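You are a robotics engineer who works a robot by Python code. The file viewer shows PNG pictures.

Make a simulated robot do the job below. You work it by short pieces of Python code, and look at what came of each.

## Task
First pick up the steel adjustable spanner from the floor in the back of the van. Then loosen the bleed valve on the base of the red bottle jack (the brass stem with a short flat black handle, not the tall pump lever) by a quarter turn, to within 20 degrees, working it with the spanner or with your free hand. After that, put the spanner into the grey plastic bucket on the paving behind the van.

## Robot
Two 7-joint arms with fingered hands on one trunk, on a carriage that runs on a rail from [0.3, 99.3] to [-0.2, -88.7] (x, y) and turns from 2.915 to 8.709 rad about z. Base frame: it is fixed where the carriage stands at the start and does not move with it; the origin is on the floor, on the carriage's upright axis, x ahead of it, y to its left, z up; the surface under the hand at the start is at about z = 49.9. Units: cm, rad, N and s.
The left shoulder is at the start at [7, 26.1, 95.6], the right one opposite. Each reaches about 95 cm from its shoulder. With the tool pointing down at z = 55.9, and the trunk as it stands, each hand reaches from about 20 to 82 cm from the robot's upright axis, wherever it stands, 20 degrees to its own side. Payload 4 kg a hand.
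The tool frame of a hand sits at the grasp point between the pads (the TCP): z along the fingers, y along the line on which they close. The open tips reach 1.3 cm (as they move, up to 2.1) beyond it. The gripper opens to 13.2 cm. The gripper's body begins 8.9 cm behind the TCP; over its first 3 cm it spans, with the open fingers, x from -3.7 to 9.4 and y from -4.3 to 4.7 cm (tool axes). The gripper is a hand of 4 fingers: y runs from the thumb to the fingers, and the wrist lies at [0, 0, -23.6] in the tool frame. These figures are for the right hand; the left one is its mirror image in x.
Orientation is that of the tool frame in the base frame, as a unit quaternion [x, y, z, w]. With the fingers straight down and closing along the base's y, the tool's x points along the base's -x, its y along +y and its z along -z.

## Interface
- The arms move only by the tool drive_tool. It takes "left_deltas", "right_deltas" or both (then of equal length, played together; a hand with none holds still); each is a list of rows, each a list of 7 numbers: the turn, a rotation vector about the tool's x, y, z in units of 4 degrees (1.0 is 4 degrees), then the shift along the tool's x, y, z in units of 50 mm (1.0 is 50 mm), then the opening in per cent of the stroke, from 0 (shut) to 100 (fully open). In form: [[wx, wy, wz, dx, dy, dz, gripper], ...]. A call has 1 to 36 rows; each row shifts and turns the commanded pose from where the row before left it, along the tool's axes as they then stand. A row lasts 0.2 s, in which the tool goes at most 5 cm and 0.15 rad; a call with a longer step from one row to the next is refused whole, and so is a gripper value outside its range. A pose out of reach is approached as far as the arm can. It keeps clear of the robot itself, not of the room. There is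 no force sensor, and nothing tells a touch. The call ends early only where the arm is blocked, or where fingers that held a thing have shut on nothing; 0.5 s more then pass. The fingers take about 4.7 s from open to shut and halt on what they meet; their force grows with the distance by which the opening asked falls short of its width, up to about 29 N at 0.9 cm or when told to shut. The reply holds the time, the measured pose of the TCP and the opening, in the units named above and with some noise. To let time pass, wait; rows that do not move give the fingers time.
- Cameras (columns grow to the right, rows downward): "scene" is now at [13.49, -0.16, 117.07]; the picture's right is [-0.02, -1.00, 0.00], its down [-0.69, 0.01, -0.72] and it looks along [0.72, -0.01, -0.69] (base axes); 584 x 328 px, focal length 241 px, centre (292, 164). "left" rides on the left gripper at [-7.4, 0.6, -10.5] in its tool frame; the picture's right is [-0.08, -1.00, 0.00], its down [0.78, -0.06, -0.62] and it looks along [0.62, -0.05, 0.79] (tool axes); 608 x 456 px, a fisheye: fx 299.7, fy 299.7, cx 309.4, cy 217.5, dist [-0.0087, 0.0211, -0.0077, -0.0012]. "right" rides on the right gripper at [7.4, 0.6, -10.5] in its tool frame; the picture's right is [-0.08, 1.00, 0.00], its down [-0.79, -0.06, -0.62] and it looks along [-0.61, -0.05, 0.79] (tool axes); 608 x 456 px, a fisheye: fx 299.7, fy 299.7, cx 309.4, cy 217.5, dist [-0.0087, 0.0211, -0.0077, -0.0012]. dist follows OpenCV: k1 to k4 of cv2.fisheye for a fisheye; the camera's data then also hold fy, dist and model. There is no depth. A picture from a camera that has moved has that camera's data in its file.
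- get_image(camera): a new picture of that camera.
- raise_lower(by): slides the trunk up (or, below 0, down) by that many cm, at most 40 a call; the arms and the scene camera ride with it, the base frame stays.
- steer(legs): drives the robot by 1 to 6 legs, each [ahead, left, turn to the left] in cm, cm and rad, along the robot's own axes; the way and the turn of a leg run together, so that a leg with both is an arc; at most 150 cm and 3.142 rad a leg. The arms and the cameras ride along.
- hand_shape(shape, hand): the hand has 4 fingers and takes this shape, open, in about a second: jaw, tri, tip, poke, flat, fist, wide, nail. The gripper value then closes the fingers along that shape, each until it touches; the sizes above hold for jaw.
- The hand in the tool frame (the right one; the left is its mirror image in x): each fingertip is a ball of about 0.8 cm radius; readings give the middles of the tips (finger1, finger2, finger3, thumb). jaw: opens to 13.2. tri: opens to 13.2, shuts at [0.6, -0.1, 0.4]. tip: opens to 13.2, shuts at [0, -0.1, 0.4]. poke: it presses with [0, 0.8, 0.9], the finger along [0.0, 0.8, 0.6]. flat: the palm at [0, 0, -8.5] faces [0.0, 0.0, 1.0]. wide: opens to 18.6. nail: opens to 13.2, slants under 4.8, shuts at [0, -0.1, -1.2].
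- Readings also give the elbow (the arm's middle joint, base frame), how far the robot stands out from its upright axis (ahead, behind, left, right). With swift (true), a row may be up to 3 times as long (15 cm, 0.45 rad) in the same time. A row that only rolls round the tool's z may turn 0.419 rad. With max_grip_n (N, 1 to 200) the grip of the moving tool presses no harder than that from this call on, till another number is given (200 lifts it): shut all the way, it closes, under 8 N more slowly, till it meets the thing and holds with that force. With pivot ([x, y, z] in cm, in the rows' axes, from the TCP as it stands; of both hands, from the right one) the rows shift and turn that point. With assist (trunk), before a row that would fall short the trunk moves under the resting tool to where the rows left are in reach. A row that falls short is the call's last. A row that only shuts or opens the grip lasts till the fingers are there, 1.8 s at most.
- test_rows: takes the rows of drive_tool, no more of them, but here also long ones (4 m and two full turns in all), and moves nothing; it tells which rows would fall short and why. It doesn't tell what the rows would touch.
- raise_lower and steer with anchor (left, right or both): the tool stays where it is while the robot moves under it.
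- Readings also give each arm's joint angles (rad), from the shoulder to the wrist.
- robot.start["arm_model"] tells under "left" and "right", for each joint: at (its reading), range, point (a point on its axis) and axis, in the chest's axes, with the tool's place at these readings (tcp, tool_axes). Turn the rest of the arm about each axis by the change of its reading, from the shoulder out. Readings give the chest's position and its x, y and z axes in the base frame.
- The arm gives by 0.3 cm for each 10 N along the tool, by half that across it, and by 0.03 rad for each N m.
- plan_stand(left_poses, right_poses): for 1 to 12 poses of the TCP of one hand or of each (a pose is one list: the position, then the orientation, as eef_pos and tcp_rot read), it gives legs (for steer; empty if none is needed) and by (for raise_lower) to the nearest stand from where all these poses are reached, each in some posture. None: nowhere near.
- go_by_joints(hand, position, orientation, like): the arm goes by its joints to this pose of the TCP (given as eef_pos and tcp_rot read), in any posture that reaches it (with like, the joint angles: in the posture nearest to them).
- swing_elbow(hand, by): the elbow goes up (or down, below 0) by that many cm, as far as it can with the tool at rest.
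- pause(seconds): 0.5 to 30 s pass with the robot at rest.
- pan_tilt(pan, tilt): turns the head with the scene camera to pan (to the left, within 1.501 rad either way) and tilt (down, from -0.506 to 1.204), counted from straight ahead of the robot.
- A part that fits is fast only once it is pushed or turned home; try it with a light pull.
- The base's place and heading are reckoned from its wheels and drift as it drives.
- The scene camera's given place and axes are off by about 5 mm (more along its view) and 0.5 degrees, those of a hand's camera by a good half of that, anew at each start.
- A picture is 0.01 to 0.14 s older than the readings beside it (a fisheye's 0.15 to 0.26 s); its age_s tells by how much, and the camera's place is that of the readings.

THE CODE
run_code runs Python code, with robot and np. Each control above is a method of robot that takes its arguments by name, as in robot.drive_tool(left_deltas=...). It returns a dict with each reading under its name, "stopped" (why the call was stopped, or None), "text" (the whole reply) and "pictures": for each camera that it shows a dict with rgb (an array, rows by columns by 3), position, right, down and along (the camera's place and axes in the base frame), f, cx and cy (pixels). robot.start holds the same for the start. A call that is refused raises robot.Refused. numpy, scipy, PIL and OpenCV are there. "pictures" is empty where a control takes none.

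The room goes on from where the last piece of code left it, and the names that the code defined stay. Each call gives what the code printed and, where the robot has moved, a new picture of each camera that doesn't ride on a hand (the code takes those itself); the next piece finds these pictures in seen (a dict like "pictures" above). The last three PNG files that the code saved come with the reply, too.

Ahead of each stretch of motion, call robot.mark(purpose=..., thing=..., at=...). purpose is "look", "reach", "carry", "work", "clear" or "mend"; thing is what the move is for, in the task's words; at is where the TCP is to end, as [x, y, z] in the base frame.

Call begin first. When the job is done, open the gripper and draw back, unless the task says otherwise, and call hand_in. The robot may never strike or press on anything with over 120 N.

Request:
begin()

```text
The code runs in /workdir/runs/start0.
time: 0.0
left_eef_pos: [53.4, 40.37, 89.82]
left_tcp_rot: [0.0, 1.0, 0.0, 0.001]
left_width: 13.18
left_shape: jaw
left_fingertips: [[-2.33, 7.44, 0.47], [0.01, 7.47, 0.47], [2.29, 7.39, 0.54], [0.0, -7.66, 0.34]]
left_joint angles: [1.662, 1.065, -1.168, 1.894, 1.782, -2.011, 2.457]
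left_elbow: [27.53, 57.35, 98.69]
right_eef_pos: [66.12, -11.68, 83.07]
right_tcp_rot: [0.001, 1.0, 0.0, 0.001]
right_width: 13.18
right_shape: jaw
right_fingertips: [[2.28, 7.4, 0.49], [-0.05, 7.35, 0.52], [-2.36, 7.46, 0.45], [-0.06, -7.51, 0.43]]
right_joint angles: [1.653, 0.314, -1.368, 0.998, -1.63, 1.805, 2.257]
right_elbow: [43.1, -34.36, 99.19]
trunk travel left (down, up): [-43.4, 50.6]
robot x, y, heading: [-0.04, 0.05, -0.0]
stands out: [75.2, 21.8, 120.3, 109.7]
chest position: [0.09, 0.1, 95.74]
chest axes: [[1.0, 0.0, 0.0], [0.0, 1.0, 0.0], [0.0, 0.0, 1.0]]
head pan, tilt: [-0.019, 0.761]
at 0 s; pictures: scene
```

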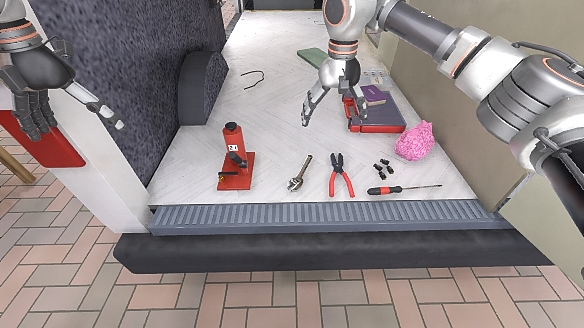

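```python
from PIL import Image
import cv2
print(robot.start.keys())
print(robot.start['arm_model'])
def save(p,name,scale=1,crop=None):
    im=Image.fromarray(p['rgb'])
    if crop: im=im.crop(crop)
    im=im.resize((int(im.width*scale),int(im.height*scale)),Image.BICUBIC)
    im.save(name)
S0=robot.get_image(camera='scene')['pictures']['scene']
L0=robot.get_image(camera='left')['pictures']['left']
R0=robot.get_image(camera='right')['pictures']['right']
for p in (S0,L0,R0): print({k:v for k,v in p.items() if k!='rgb'})
save(S0,'s.png',5,(190,100,390,230));save(L0,'l.png',2);save(R0,'r.png',2)
```

```text
dict_keys(['stopped', 'text', 'time', 'left_eef_pos', 'left_tcp_rot', 'left_width', 'left_shape', 'left_fingertips', 'left_joint angles', 'left_elbow', 'right_eef_pos', 'right_tcp_rot', 'right_width', 'right_shape', 'right_fingertips', 'right_joint angles', 'right_elbow', 'trunk travel left (down, up)', 'robot x, y, heading', 'stands out', 'chest position', 'chest axes', 'head pan, tilt', 'pictures', 'arm_model'])
{'left': {'at': [1.66243, 1.065, -1.16832, 1.89438, 1.7825, -2.0101, 2.45725], 'range': [[-1.15192, 2.96706], [-0.40143, 2.56563], [-2.56563, 2.56563], [0.03491, 2.51327], [-2.86234, 2.86234], [-2.00713, 2.00713], [-3.00197, 3.00197]], 'point': [[7.0, 18.79, 0.0], [7.0, 26.1, 0.0], [12.39, 35.88, 0.5], [27.38, 57.3, 3.1], [35.63, 52.04, 8.2], [53.51, 40.39, 17.75], [53.5, 40.39, 12.25]], 'axis': [[0.0, -1.0, 0.0], [-0.0914, 0.0, 0.9958], [-0.4825, -0.8748, -0.0443], [0.4253, -0.1898, -0.8849], [-0.5725, 0.7008, -0.4255], [-0.7746, -0.6324, 0.0007], [0.0004, 0.0006, 1.0]], 'slides': [False, False, False, False, False, False, False], 'tcp': [53.5, 40.38, -5.88], 'tool_axes': [[-1.0, -0.0003, 0.0004], [-0.0003, 1.0, -0.0006], [-0.0004, -0.0006, -1.0]]}, 'right':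 {'at': [1.65283, 0.31364, -1.36747, 0.99763, -1.62944, 1.80537, 2.25723], 'range': [[-1.15192, 2.96706], [-0.40143, 2.56563], [-2.56563, 2.56563], [0.03491, 2.51327], [-2.86234, 2.86234], [-2.00713, 2.00713], [-3.00197, 3.00197]], 'point': [[7.0, -18.79, 0.0], [7.0, -26.1, 0.0], [17.6, -29.55, 0.87], [43.21, -34.68, 3.61], [53.19, -30.57, 5.89], [66.02, -11.73, 11.1], [66.02, -11.73, 5.6]], 'axis': [[0.0, -1.0, 0.0], [0.0819, 0.0, -0.9966], [0.948, -0.3086, 0.0779], [-0.1423, -0.192, 0.971], [0.7533, 0.6154, 0.2321], [-0.6327, 0.7744, 0.0001], [-0.0003, -0.0001, -1.0]], 'slides': [False, False, False, False, False, False, False], 'tcp': [66.01, -11.73, -12.53], 'tool_axes': [[-1.0, 0.0013, 0.0003], [0.0013, 1.0, -0.0001], [-0.0003, -0.0001, -1.0]]}}
{'position': array([ 13.49,  -0.16, 117.07]), 'right': array([-0.0197, -0.9998,  0.    ]), 'down': array([-0.69  ,  0.0136, -0.7237]), 'along': array([ 0.7236, -0.0142, -0.6901]), 'f': 241.4, 'cx': 292.0, 'cy': 164.0, 'age_s': 0.04}
{'position': array([ 61.02,  40.83, 100.36]), 'right': array([ 0.0791, -0.9969,  0.    ]), 'down': array([-0.7856, -0.0624,  0.6156]), 'along': array([-0.6137, -0.0487, -0.7881]), 'f': 299.7, 'cx': 309.4, 'cy': 217.5, 'fy': 299.7, 'dist': array([-0.0087,  0.0211, -0.0077, -0.0012]), 'model': 'fisheye', 'age_s': 0.2}
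{'position': array([ 58.55, -11.21,  93.69]), 'right': array([7.79e-02, 9.97e-01, 7.00e-04]), 'down': array([ 0.7848, -0.0617,  0.6166]), 'along': array([ 0.6148, -0.0476, -0.7872]), 'f': 299.7, 'cx': 309.4, 'cy': 217.5, 'fy': 299.7, 'dist': array([-0.0087,  0.0211, -0.0077, -0.0012]), 'model': 'fisheye', 'age_s': 0.221}
at 0 s; pictures: s.png, l.png, r.png
```

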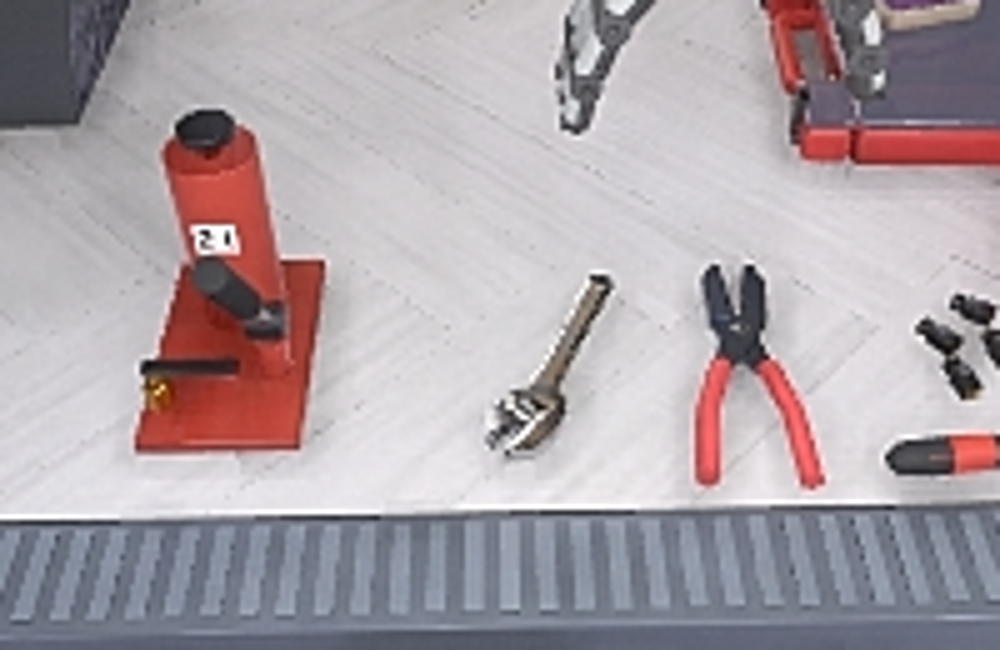

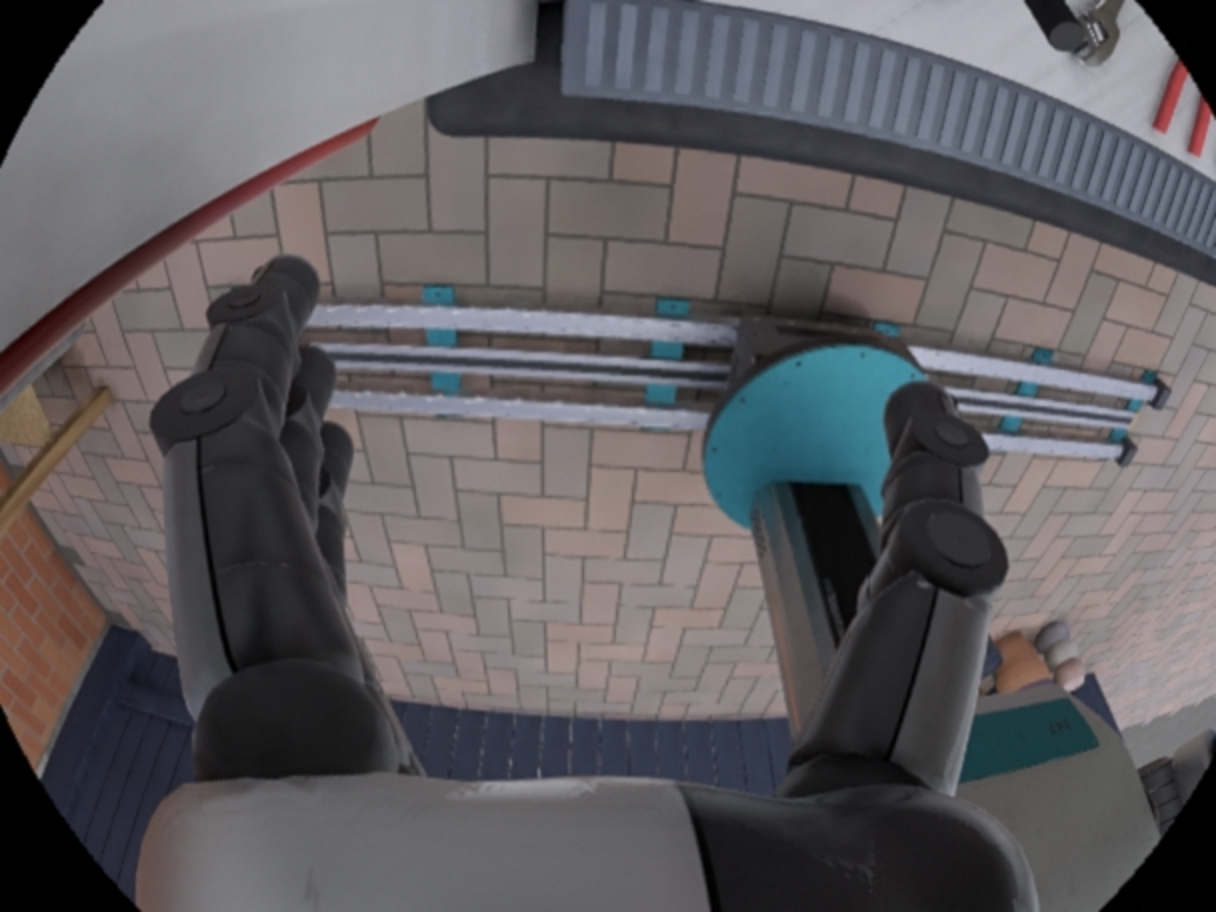

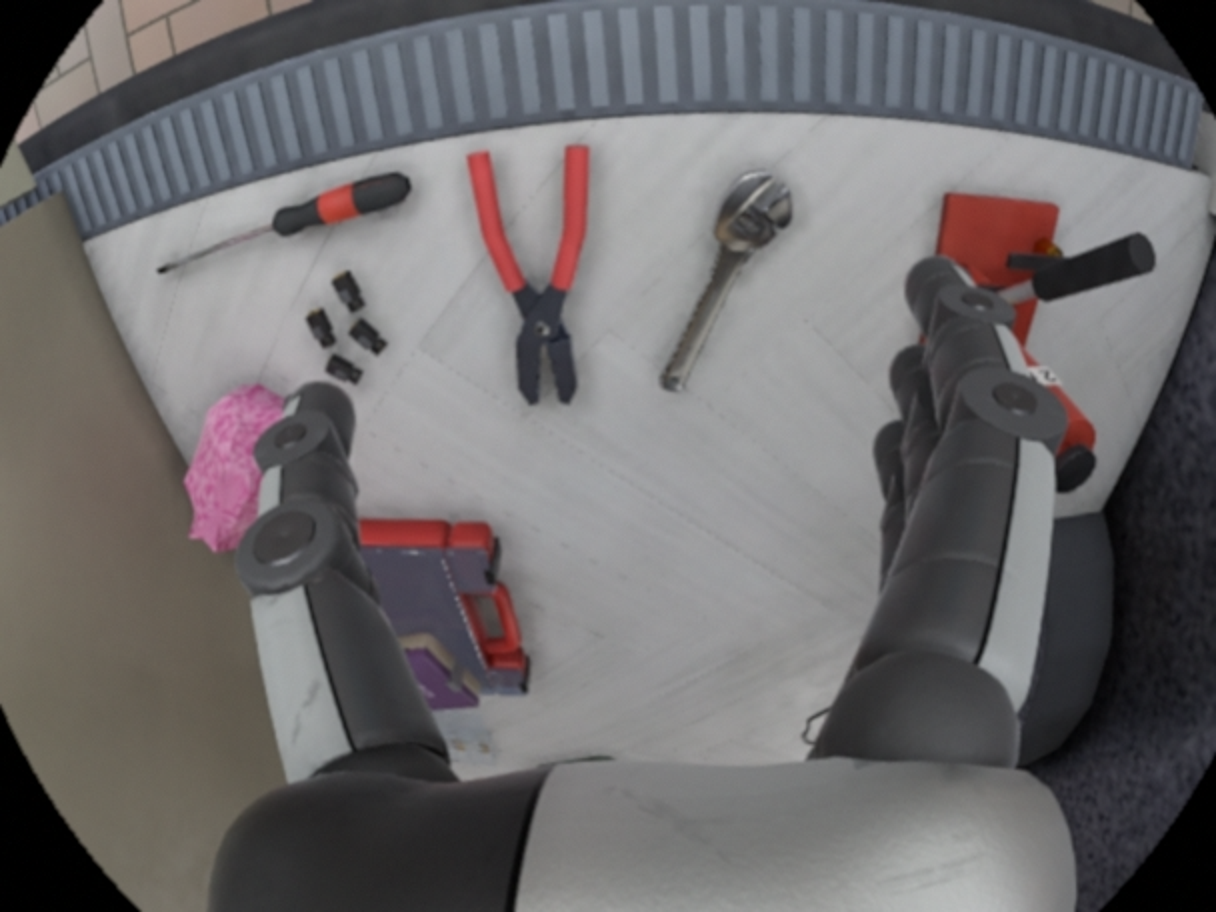

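```python
from scipy.spatial.transform import Rotation as Rot
def ray(p,u,v):
    if p.get('model')=='fisheye':
        K=np.array([[p['f'],0,p['cx']],[0,p['fy'],p['cy']],[0,0,1.]])
        x,y=cv2.fisheye.undistortPoints(np.array([[[u,v]]],float),K,np.array(p['dist'],float))[0,0]
    else:
        x=(u-p['cx'])/p['f'];y=(v-p['cy'])/p['f']
    d=x*np.array(p['right'])+y*np.array(p['down'])+np.array(p['along'])
    return np.array(p['position'],float),d/np.linalg.norm(d)
def onz(p,u,v,z):
    o,d=ray(p,u,v);return o+d*(z-o[2])/d[2]
def tri(*obs):
    A=np.zeros((3,3));b=np.zeros(3);rs=[ray(*o) for o in obs]
    for o,d in rs:
        M=np.eye(3)-np.outer(d,d);A+=M;b+=M@o
    x=np.linalg.solve(A,b)
    return x.round(2),[round(float(np.linalg.norm(np.cross(x-o,d))),2) for o,d in rs]
def proj(p,X):
    X=np.atleast_2d(X)-np.array(p['position'])
    c=np.stack([X@np.array(p['right']),X@np.array(p['down']),X@np.array(p['along'])],1)
    if p.get('model')=='fisheye':
        r=np.hypot(c[:,0],c[:,1]);th=np.arctan2(r,c[:,2]);k=p['dist']
        td=th*(1+k[0]*th**2+k[1]*th**4+k[2]*th**6+k[3]*th**8)
        return np.stack([p['cx']+p['f']*td*c[:,0]/r,p['cy']+p['fy']*td*c[:,1]/r],1)
    return np.stack([p['cx']+p['f']*c[:,0]/c[:,2],p['cy']+p['f']*c[:,1]/c[:,2]],1)
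def avg(cam,n=6):
    ps=[robot.get_image(camera=cam)['pictures'][cam] for i in range(n)]
    p=dict(ps[-1]);p['rgb']=np.mean([q['rgb'].astype(float) for q in ps],0).round().astype(np.uint8)
    for k in ('position','right','down','along'): p[k]=np.mean([q[k] for q in ps],0)
    return p
from PIL import ImageDraw
def zoom(p,name,box,s,pts=None,step=10,gamma=1):
    a=(255*(p['rgb']/255.)**gamma).astype(np.uint8)
    im=Image.fromarray(a).crop(box);im=im.resize((im.width*s,im.height*s),Image.BICUBIC)
    d=ImageDraw.Draw(im)
    for u in range((box[0]//step+1)*step,box[2],step):
        x=(u-box[0]+.5)*s;d.line([x,0,x,8],fill='blue');d.text((x+2,8),str(u),fill='blue')
    for v in range((box[1]//step+1)*step,box[3],step):
        y=(v-box[1]+.5)*s;d.line([0,y,8,y],fill='blue');d.text((10,y-5),str(v),fill='blue')
    if pts is not None:
        for u,v in proj(p,np.array(pts)):
            x=(u-box[0]+.5)*s;y=(v-box[1]+.5)*s;d.ellipse([x-3,y-3,x+3,y+3],outline='lime')
    im.save(name)
S0=avg('scene');R0=avg('right')
zoom(S0,'s.png',(205,115,275,200),12)
zoom(R0,'r.png',(450,85,590,175),8)
zoom(R0,'r2.png',(310,75,420,205),8)
```

```text
at 0 s; pictures: s.png, r.png, r2.png
```

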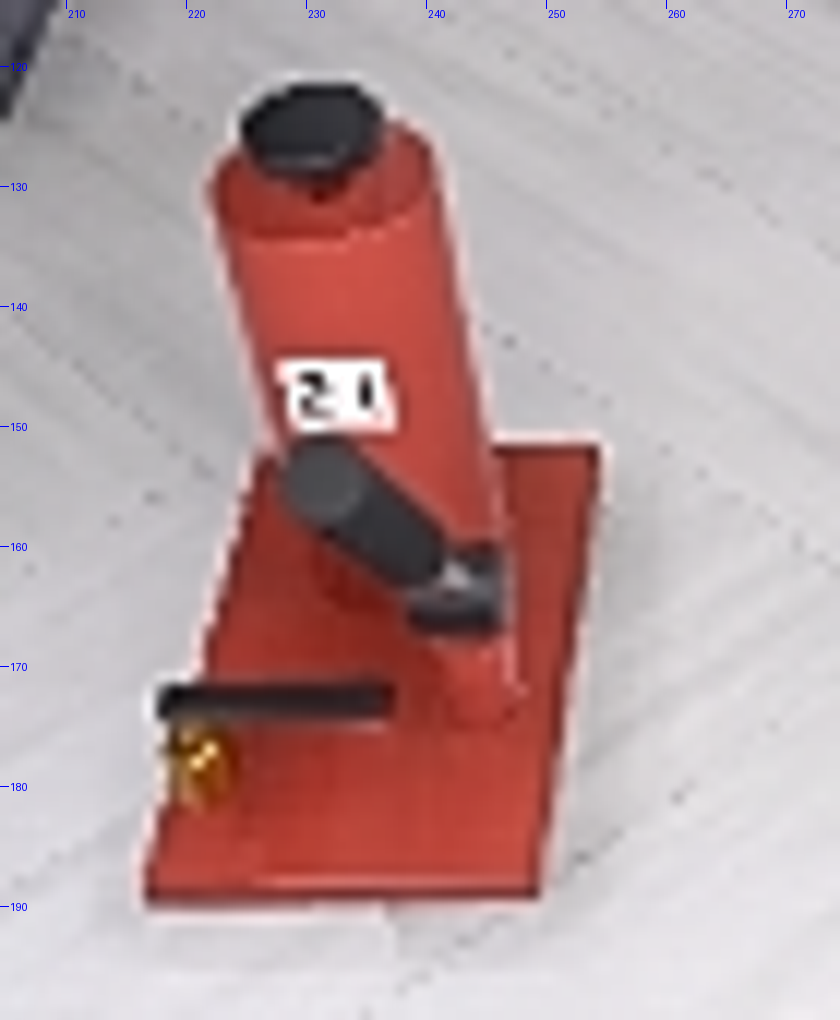

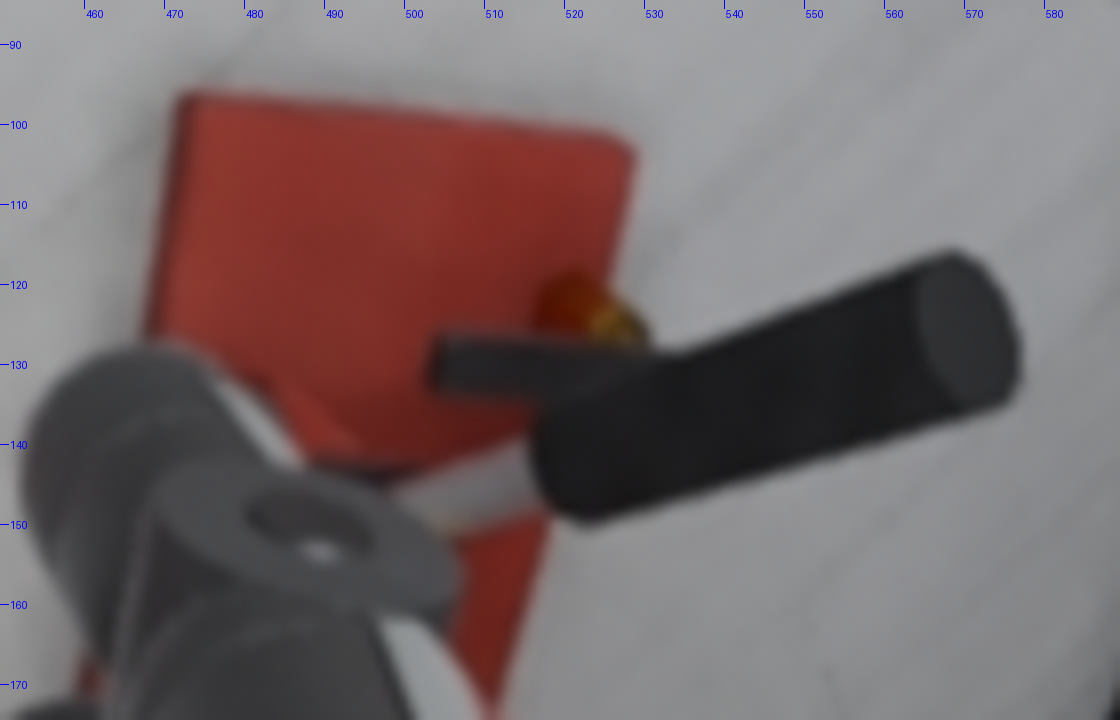

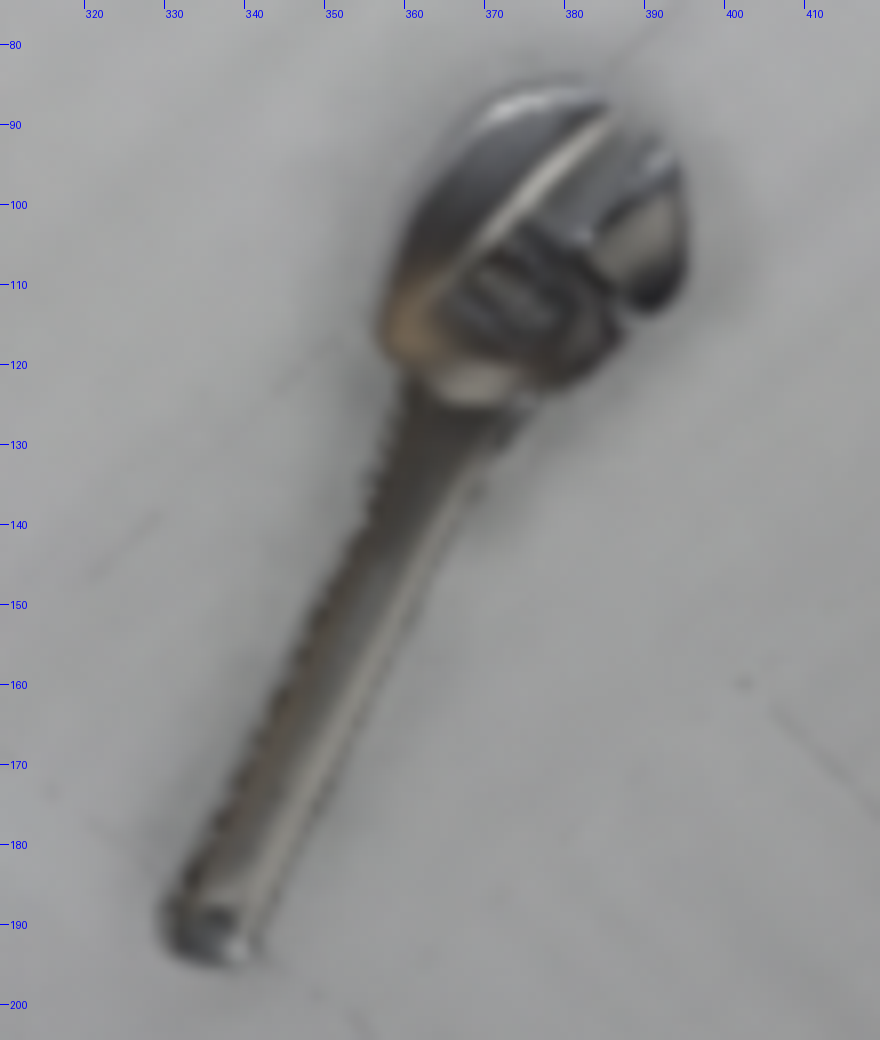

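```python
np.set_printoptions(precision=2,suppress=True,linewidth=150)
print('base near right top',tri((S0,249.3,187.7),(R0,473,96)))
print('base near left top',tri((S0,216.5,187.8),(R0,529,102)))
print('handle tip',tri((S0,237.3,172.3),(R0,504,130)))
print('stem base',tri((S0,221.7,179.6),(R0,520.5,123)))
print('lever top',tri((S0,231.2,154.5),(R0,570.5,125.5)))
print('saddle',tri((S0,230.4,125),(R0,538,234)))
print('spanner tail',tri((S0,310,155.5),(R0,335,193)))
print('plier left handle end',tri((S0,331,196.5),(R0,288.5,73.5)))
print('plier right handle end',tri((S0,352.3,196.8),(R0,239,77)))
print('screwdriver tip',tri((S0,441,185.5),(R0,80,135)))
for n,(u,v) in dict(tail=(334.5,195),neck=(367,128),head=(383,88),hl=(357,115),hr=(395,107),e1=(344,160),e2=(357.5,160)).items(): print(n,onz(R0,u,v,50.6))
zoom(S0,'s.png',(275,145,365,205),10)
save(S0,'s2.png',2.5)
```

```text
base near right top (array([69.92, 13.65, 51.55]), [0.37, 0.37])
base near left top (array([69.99, 25.3 , 51.63]), [0.36, 0.36])
handle tip (array([73.91, 17.97, 55.44]), [0.27, 0.27])
stem base (array([73.93, 24.24, 51.67]), [0.31, 0.31])
lever top (array([67.03, 16.55, 69.91]), [0.25, 0.25])
saddle (array([84.3 , 19.91, 68.37]), [0.34, 0.34])
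spanner tail (array([86.14, -8.97, 52.31]), [0.13, 0.13])
plier left handle end (array([ 66.2 , -14.74,  50.93]), [0.02, 0.02])
plier right handle end (array([ 65.79, -21.93,  51.08]), [0.16, 0.16])
screwdriver tip (array([ 69.42, -54.16,  51.71]), [0.46, 0.46])
tail [87.61 -9.1  50.6 ]
neck [75.51 -3.65 50.6 ]
head [69.15 -1.26 50.6 ]
hl [73.31 -5.19 50.6 ]
hr [72.16  0.67 50.6 ]
e1 [80.9  -7.34 50.6 ]
e2 [81.03 -5.13 50.6 ]
at 0 s; pictures: s.png, s2.png
```

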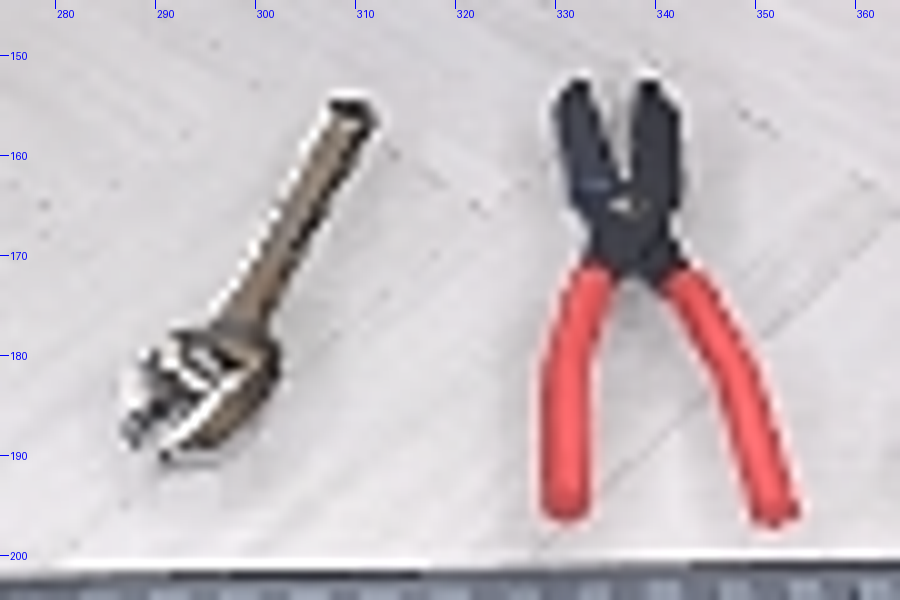

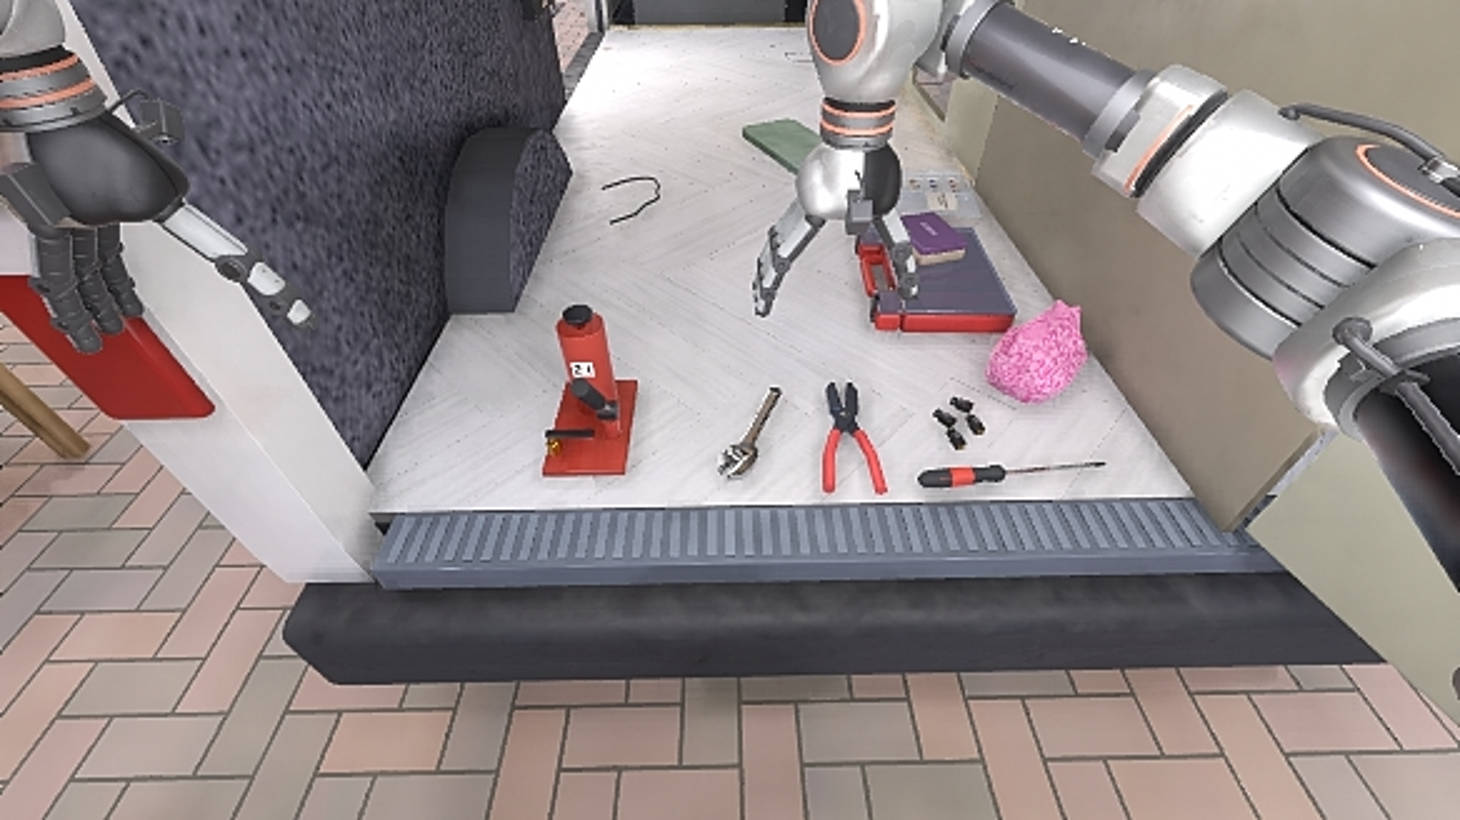

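```python
L0=avg('left')
def ortho(p,xr,yr,z,s):
    xs=np.arange(xr[1],xr[0],-1/s);ys=np.arange(yr[1],yr[0],-1/s)
    Y,X=np.meshgrid(ys,xs)
    P=np.stack([X.ravel(),Y.ravel(),np.full(X.size,z)],1)
    uv=proj(p,P).astype(np.float32)
    if p.get('model')!='fisheye': uv[(P-p['position'])@p['along']<=0]=-10
    return cv2.remap(p['rgb'],uv[:,0].reshape(X.shape),uv[:,1].reshape(X.shape),cv2.INTER_CUBIC)
def orthosave(p,xr,yr,z,s,name,step=50,gamma=1):
    a=ortho(p,xr,yr,z,s);a=(255*(a/255.)**gamma).astype(np.uint8)
    im=Image.fromarray(a);d=ImageDraw.Draw(im)
    for x in np.arange(np.ceil(xr[0]/step)*step,xr[1],step):
        for y in np.arange(np.ceil(yr[0]/step)*step,yr[1],step):
            u=(yr[1]-y)*s;v=(xr[1]-x)*s;d.line([u-3,v,u+3,v],fill='blue');d.line([u,v-3,u,v+3],fill='blue')
        d.text((2,(xr[1]-x)*s),'%g'%x,fill='cyan')
    for y in np.arange(np.ceil(yr[0]/step)*step,yr[1],step): d.text(((yr[1]-y)*s,2),'%g'%y,fill='cyan')
    im.save(name)
orthosave(L0,(-150,150),(-200,200),0,2.5,'a.png')
orthosave(S0,(-150,150),(-200,200),0,2.5,'b.png')
orthosave(R0,(-150,150),(-200,200),0,2.5,'c.png')
```

```text
at 0 s; pictures: a.png, b.png, c.png
```

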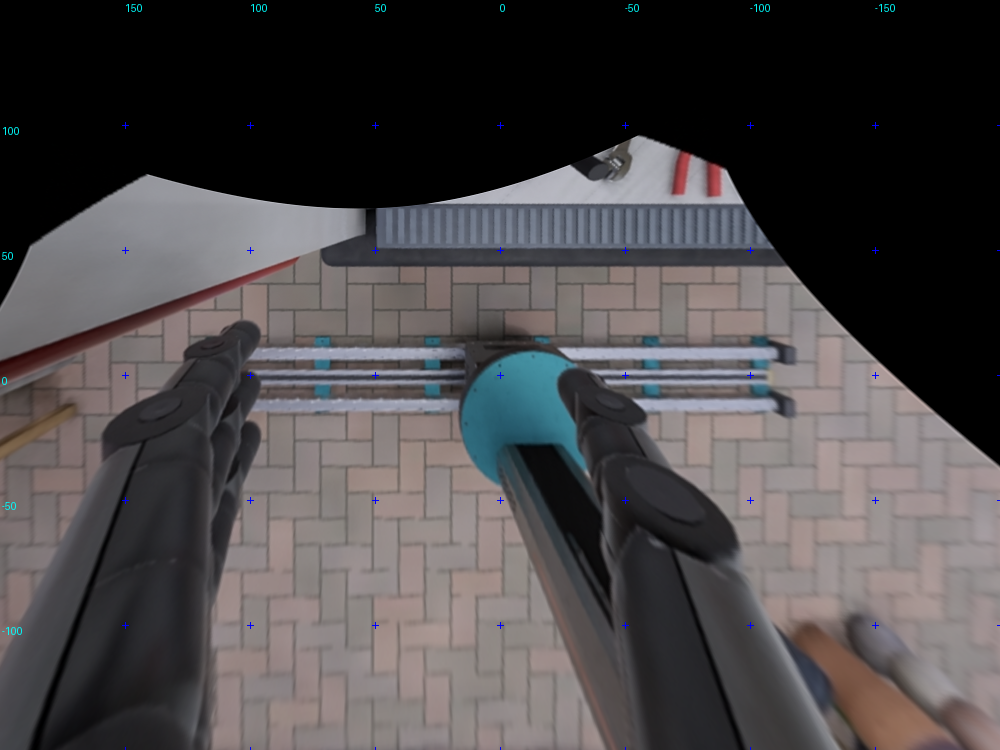

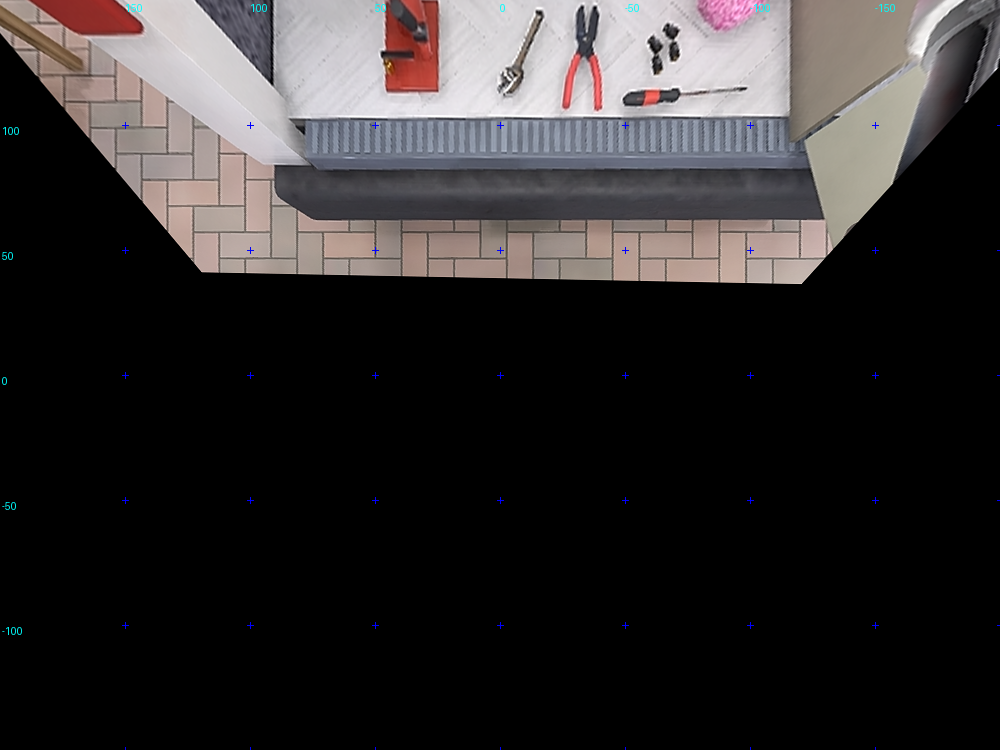

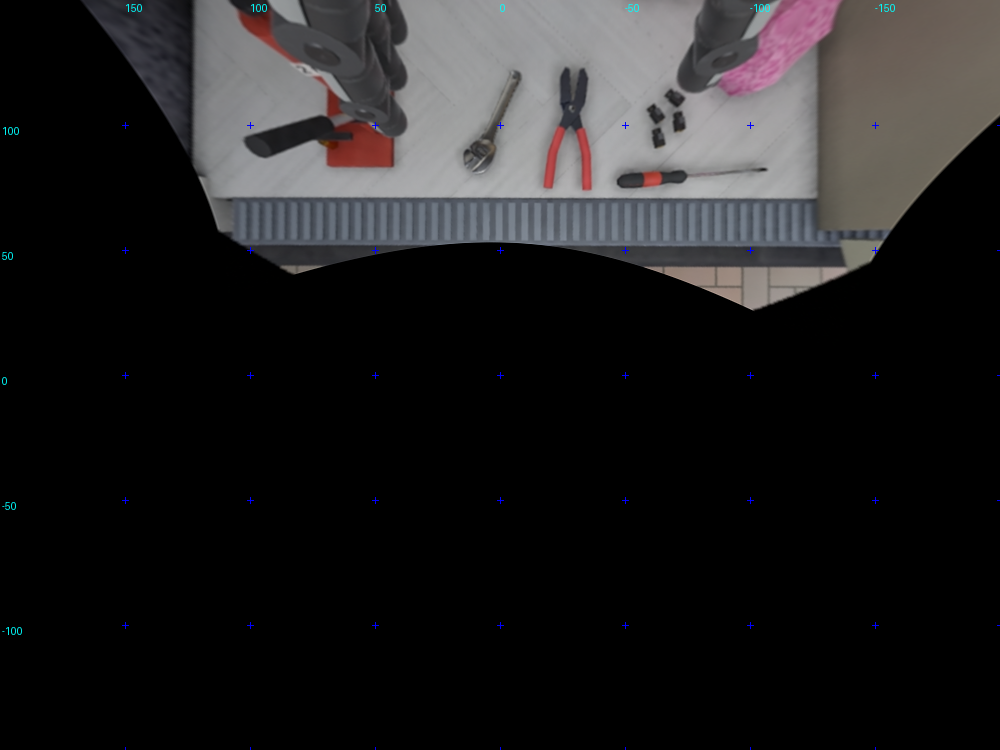

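```python
robot.mark(purpose='look',thing='grey plastic bucket',at=[66.1,-11.7,83.1])
r=robot.pan_tilt(pan=1.45,tilt=0.76)
print(r['text'])
S1=avg('scene',3);save(S1,'s.png',2.5)
```

```text
time: 2.0
left_eef_pos: [53.4, 40.37, 89.82]
left_tcp_rot: [0.0, 1.0, 0.0, 0.001]
left_width: 13.18
left_shape: jaw
left_fingertips: [[-2.33, 7.44, 0.47], [0.01, 7.47, 0.47], [2.29, 7.39, 0.54], [0.0, -7.66, 0.34]]
left_joint angles: [1.662, 1.065, -1.168, 1.894, 1.782, -2.011, 2.457]
left_elbow: [27.53, 57.35, 98.69]
right_eef_pos: [66.12, -11.68, 83.07]
right_tcp_rot: [0.001, 1.0, 0.0, 0.001]
right_width: 13.18
right_shape: jaw
right_fingertips: [[2.28, 7.4, 0.49], [-0.05, 7.35, 0.52], [-2.36, 7.46, 0.45], [-0.06, -7.51, 0.43]]
right_joint angles: [1.653, 0.314, -1.368, 0.998, -1.63, 1.805, 2.257]
right_elbow: [43.1, -34.36, 99.19]
trunk travel left (down, up): [-43.4, 50.6]
robot x, y, heading: [-0.04, 0.05, -0.0]
stands out: [75.2, 21.8, 120.3, 109.7]
chest position: [0.09, 0.1, 95.74]
chest axes: [[1.0, 0.0, 0.0], [0.0, 1.0, 0.0], [0.0, 0.0, 1.0]]
head pan, tilt: [1.449, 0.759]
at 2 s; pictures: scene, s.png
```

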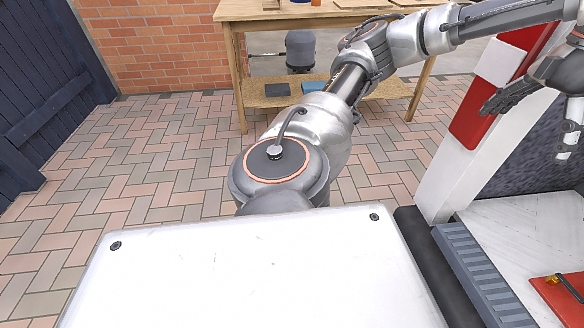

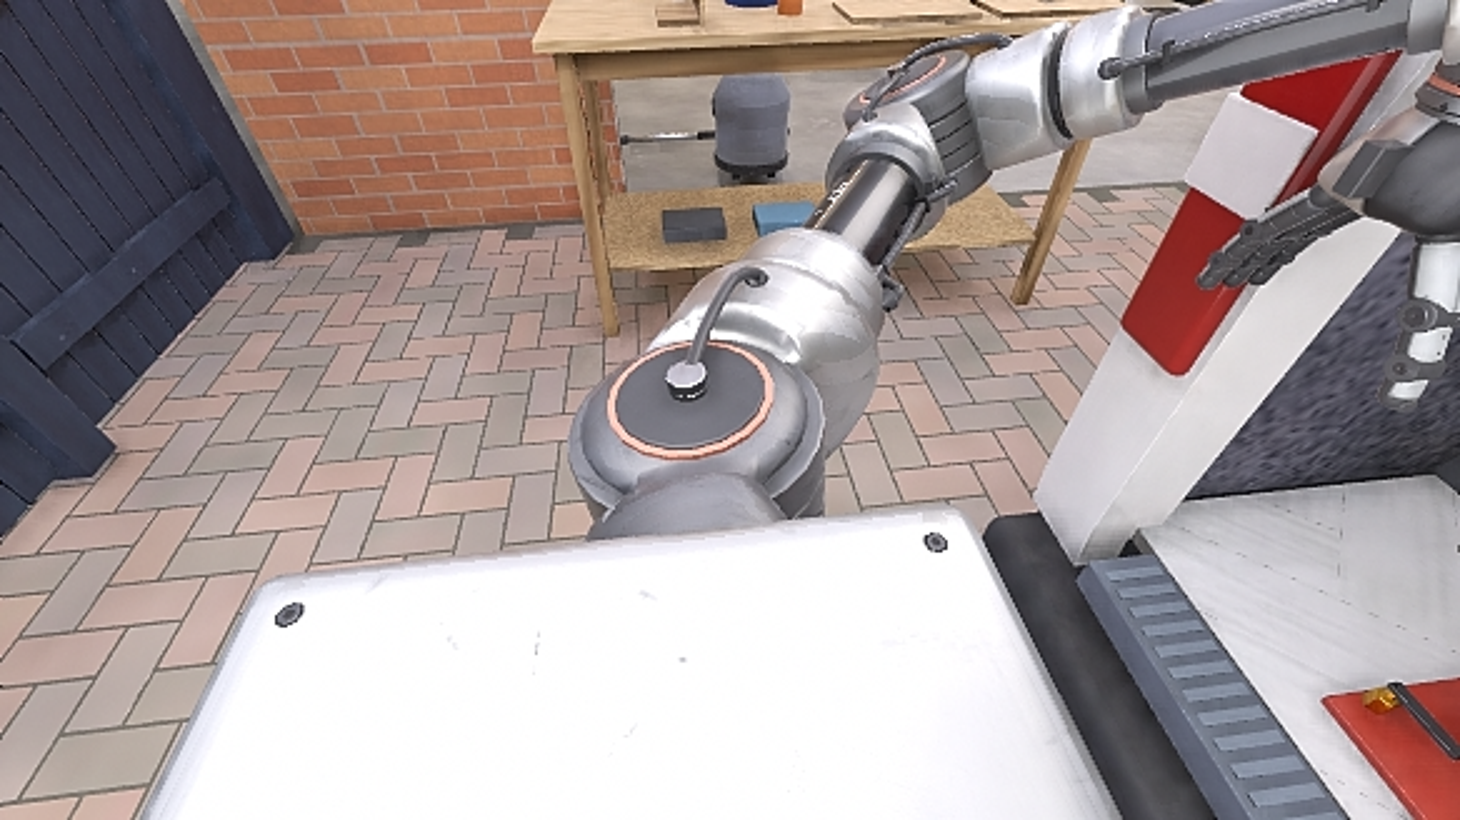

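```python
zoom(S1,'v.png',(520,255,584,328),12)
r=robot.pan_tilt(pan=-1.5,tilt=0.76)
S2=avg('scene',3);save(S2,'s.png',2.5)
print({k:v for k,v in S2.items() if k!='rgb'})
```

```text
{'position': array([  5.62,  -8.48, 117.1 ]), 'right': array([-1.  , -0.07,  0.  ]), 'down': array([-0.05,  0.69, -0.73]), 'along': array([ 0.05, -0.72, -0.69]), 'f': 241.4, 'cx': 292.0, 'cy': 164.0, 'age_s': 0.036}
at 5 s; pictures: scene, v.png, s.png
```

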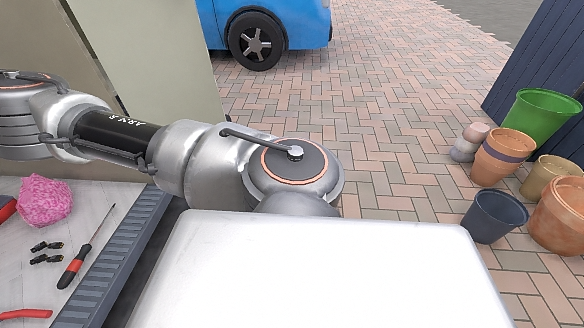

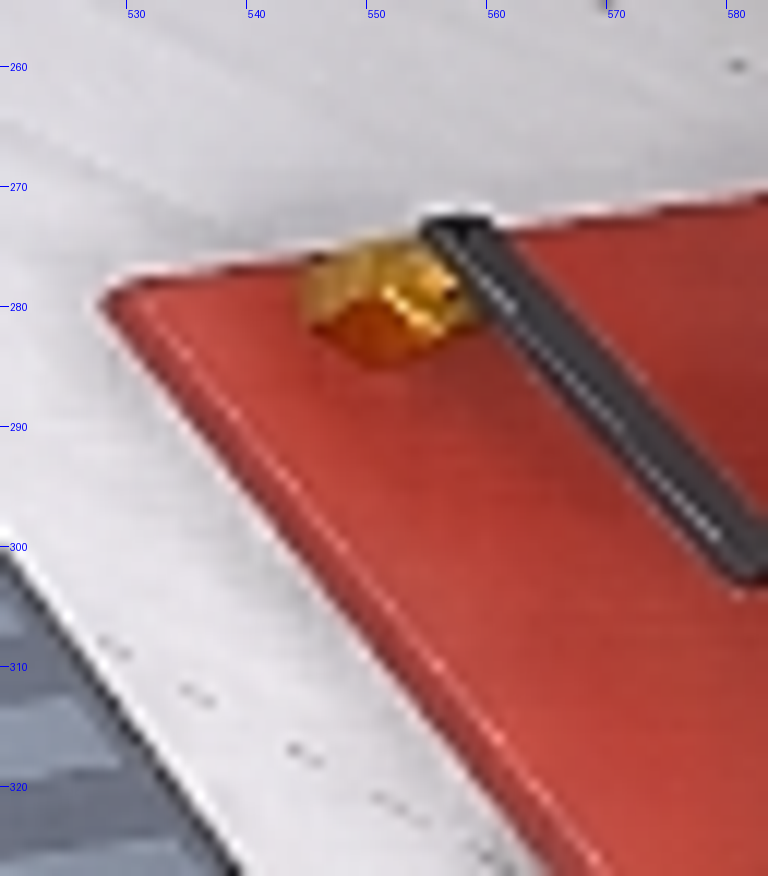

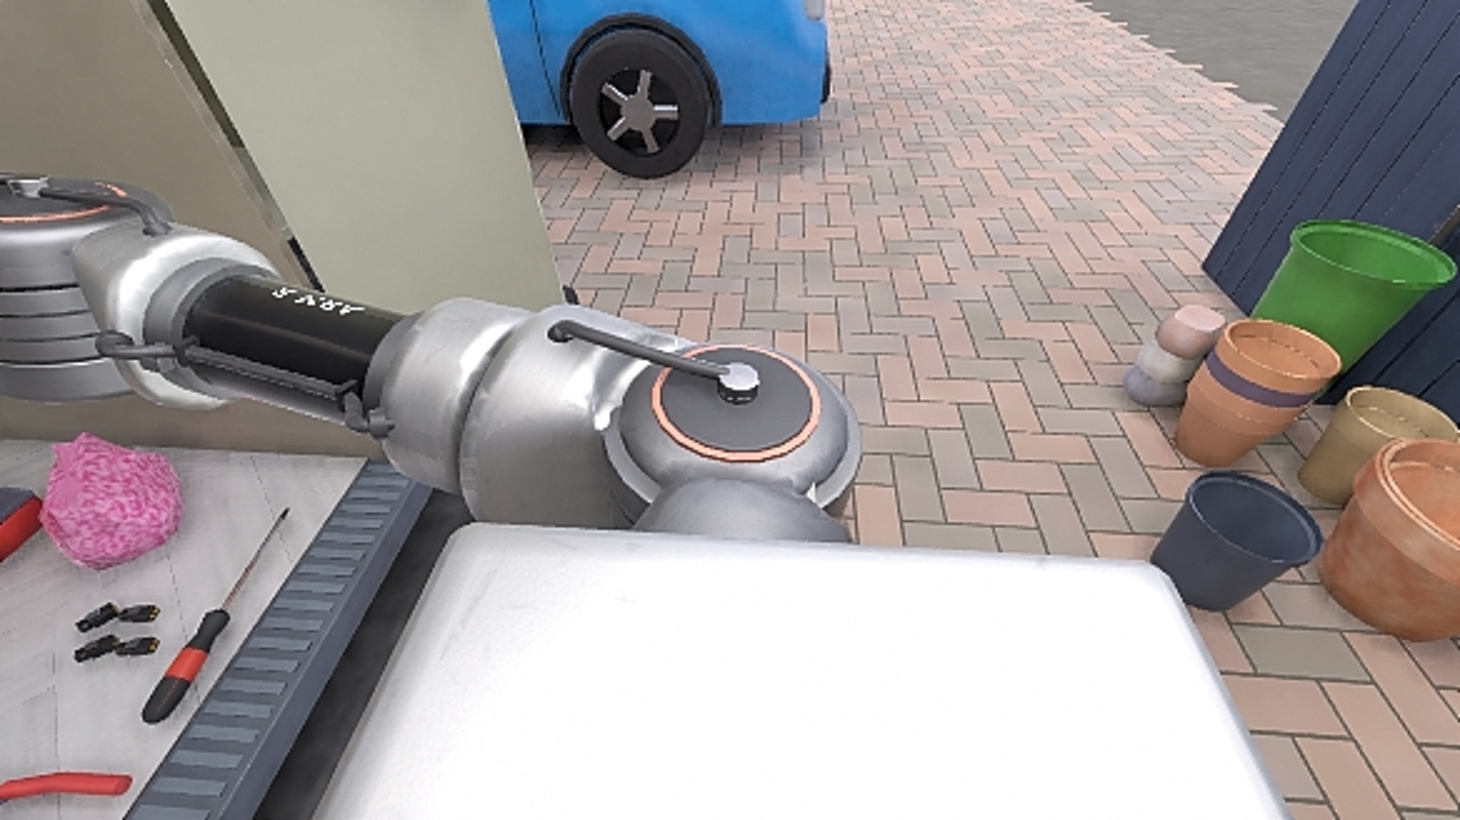

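```python
zoom(S2,'s.png',(440,160,560,260),9,gamma=0.7)
zoom(L0,'l.png',(470,295,560,365),10,gamma=0.7)
orthosave(S2,(-150,150),(-200,200),0,2.5,'b.png')
print(onz(S2,481,228,0))
for z in (20,22,25,28): print(z,[onz(S2,u,v,z) for u,v in ((474.5,197),(529,216),(492,188.5),(515,226))])
```

```text
[-92.95 -88.13   0.  ]
20 [array([-81.68, -92.97,  20.  ]), array([-102.12,  -82.94,   20.  ]), array([-93.6 , -99.56,  20.  ]), array([-92.23, -76.76,  20.  ])]
22 [array([-79.88, -91.23,  22.  ]), array([-99.9 , -81.41,  22.  ]), array([-91.55, -97.69,  22.  ]), array([-90.21, -75.35,  22.  ])]
25 [array([-77.18, -88.62,  25.  ]), array([-96.57, -79.11,  25.  ]), array([-88.49, -94.87,  25.  ]), array([-87.19, -73.24,  25.  ])]
28 [array([-74.49, -86.01,  28.  ]), array([-93.24, -76.81,  28.  ]), array([-85.42, -92.06,  28.  ]), array([-84.16, -71.13,  28.  ])]
at 5 s; pictures: s.png, l.png, b.png
```

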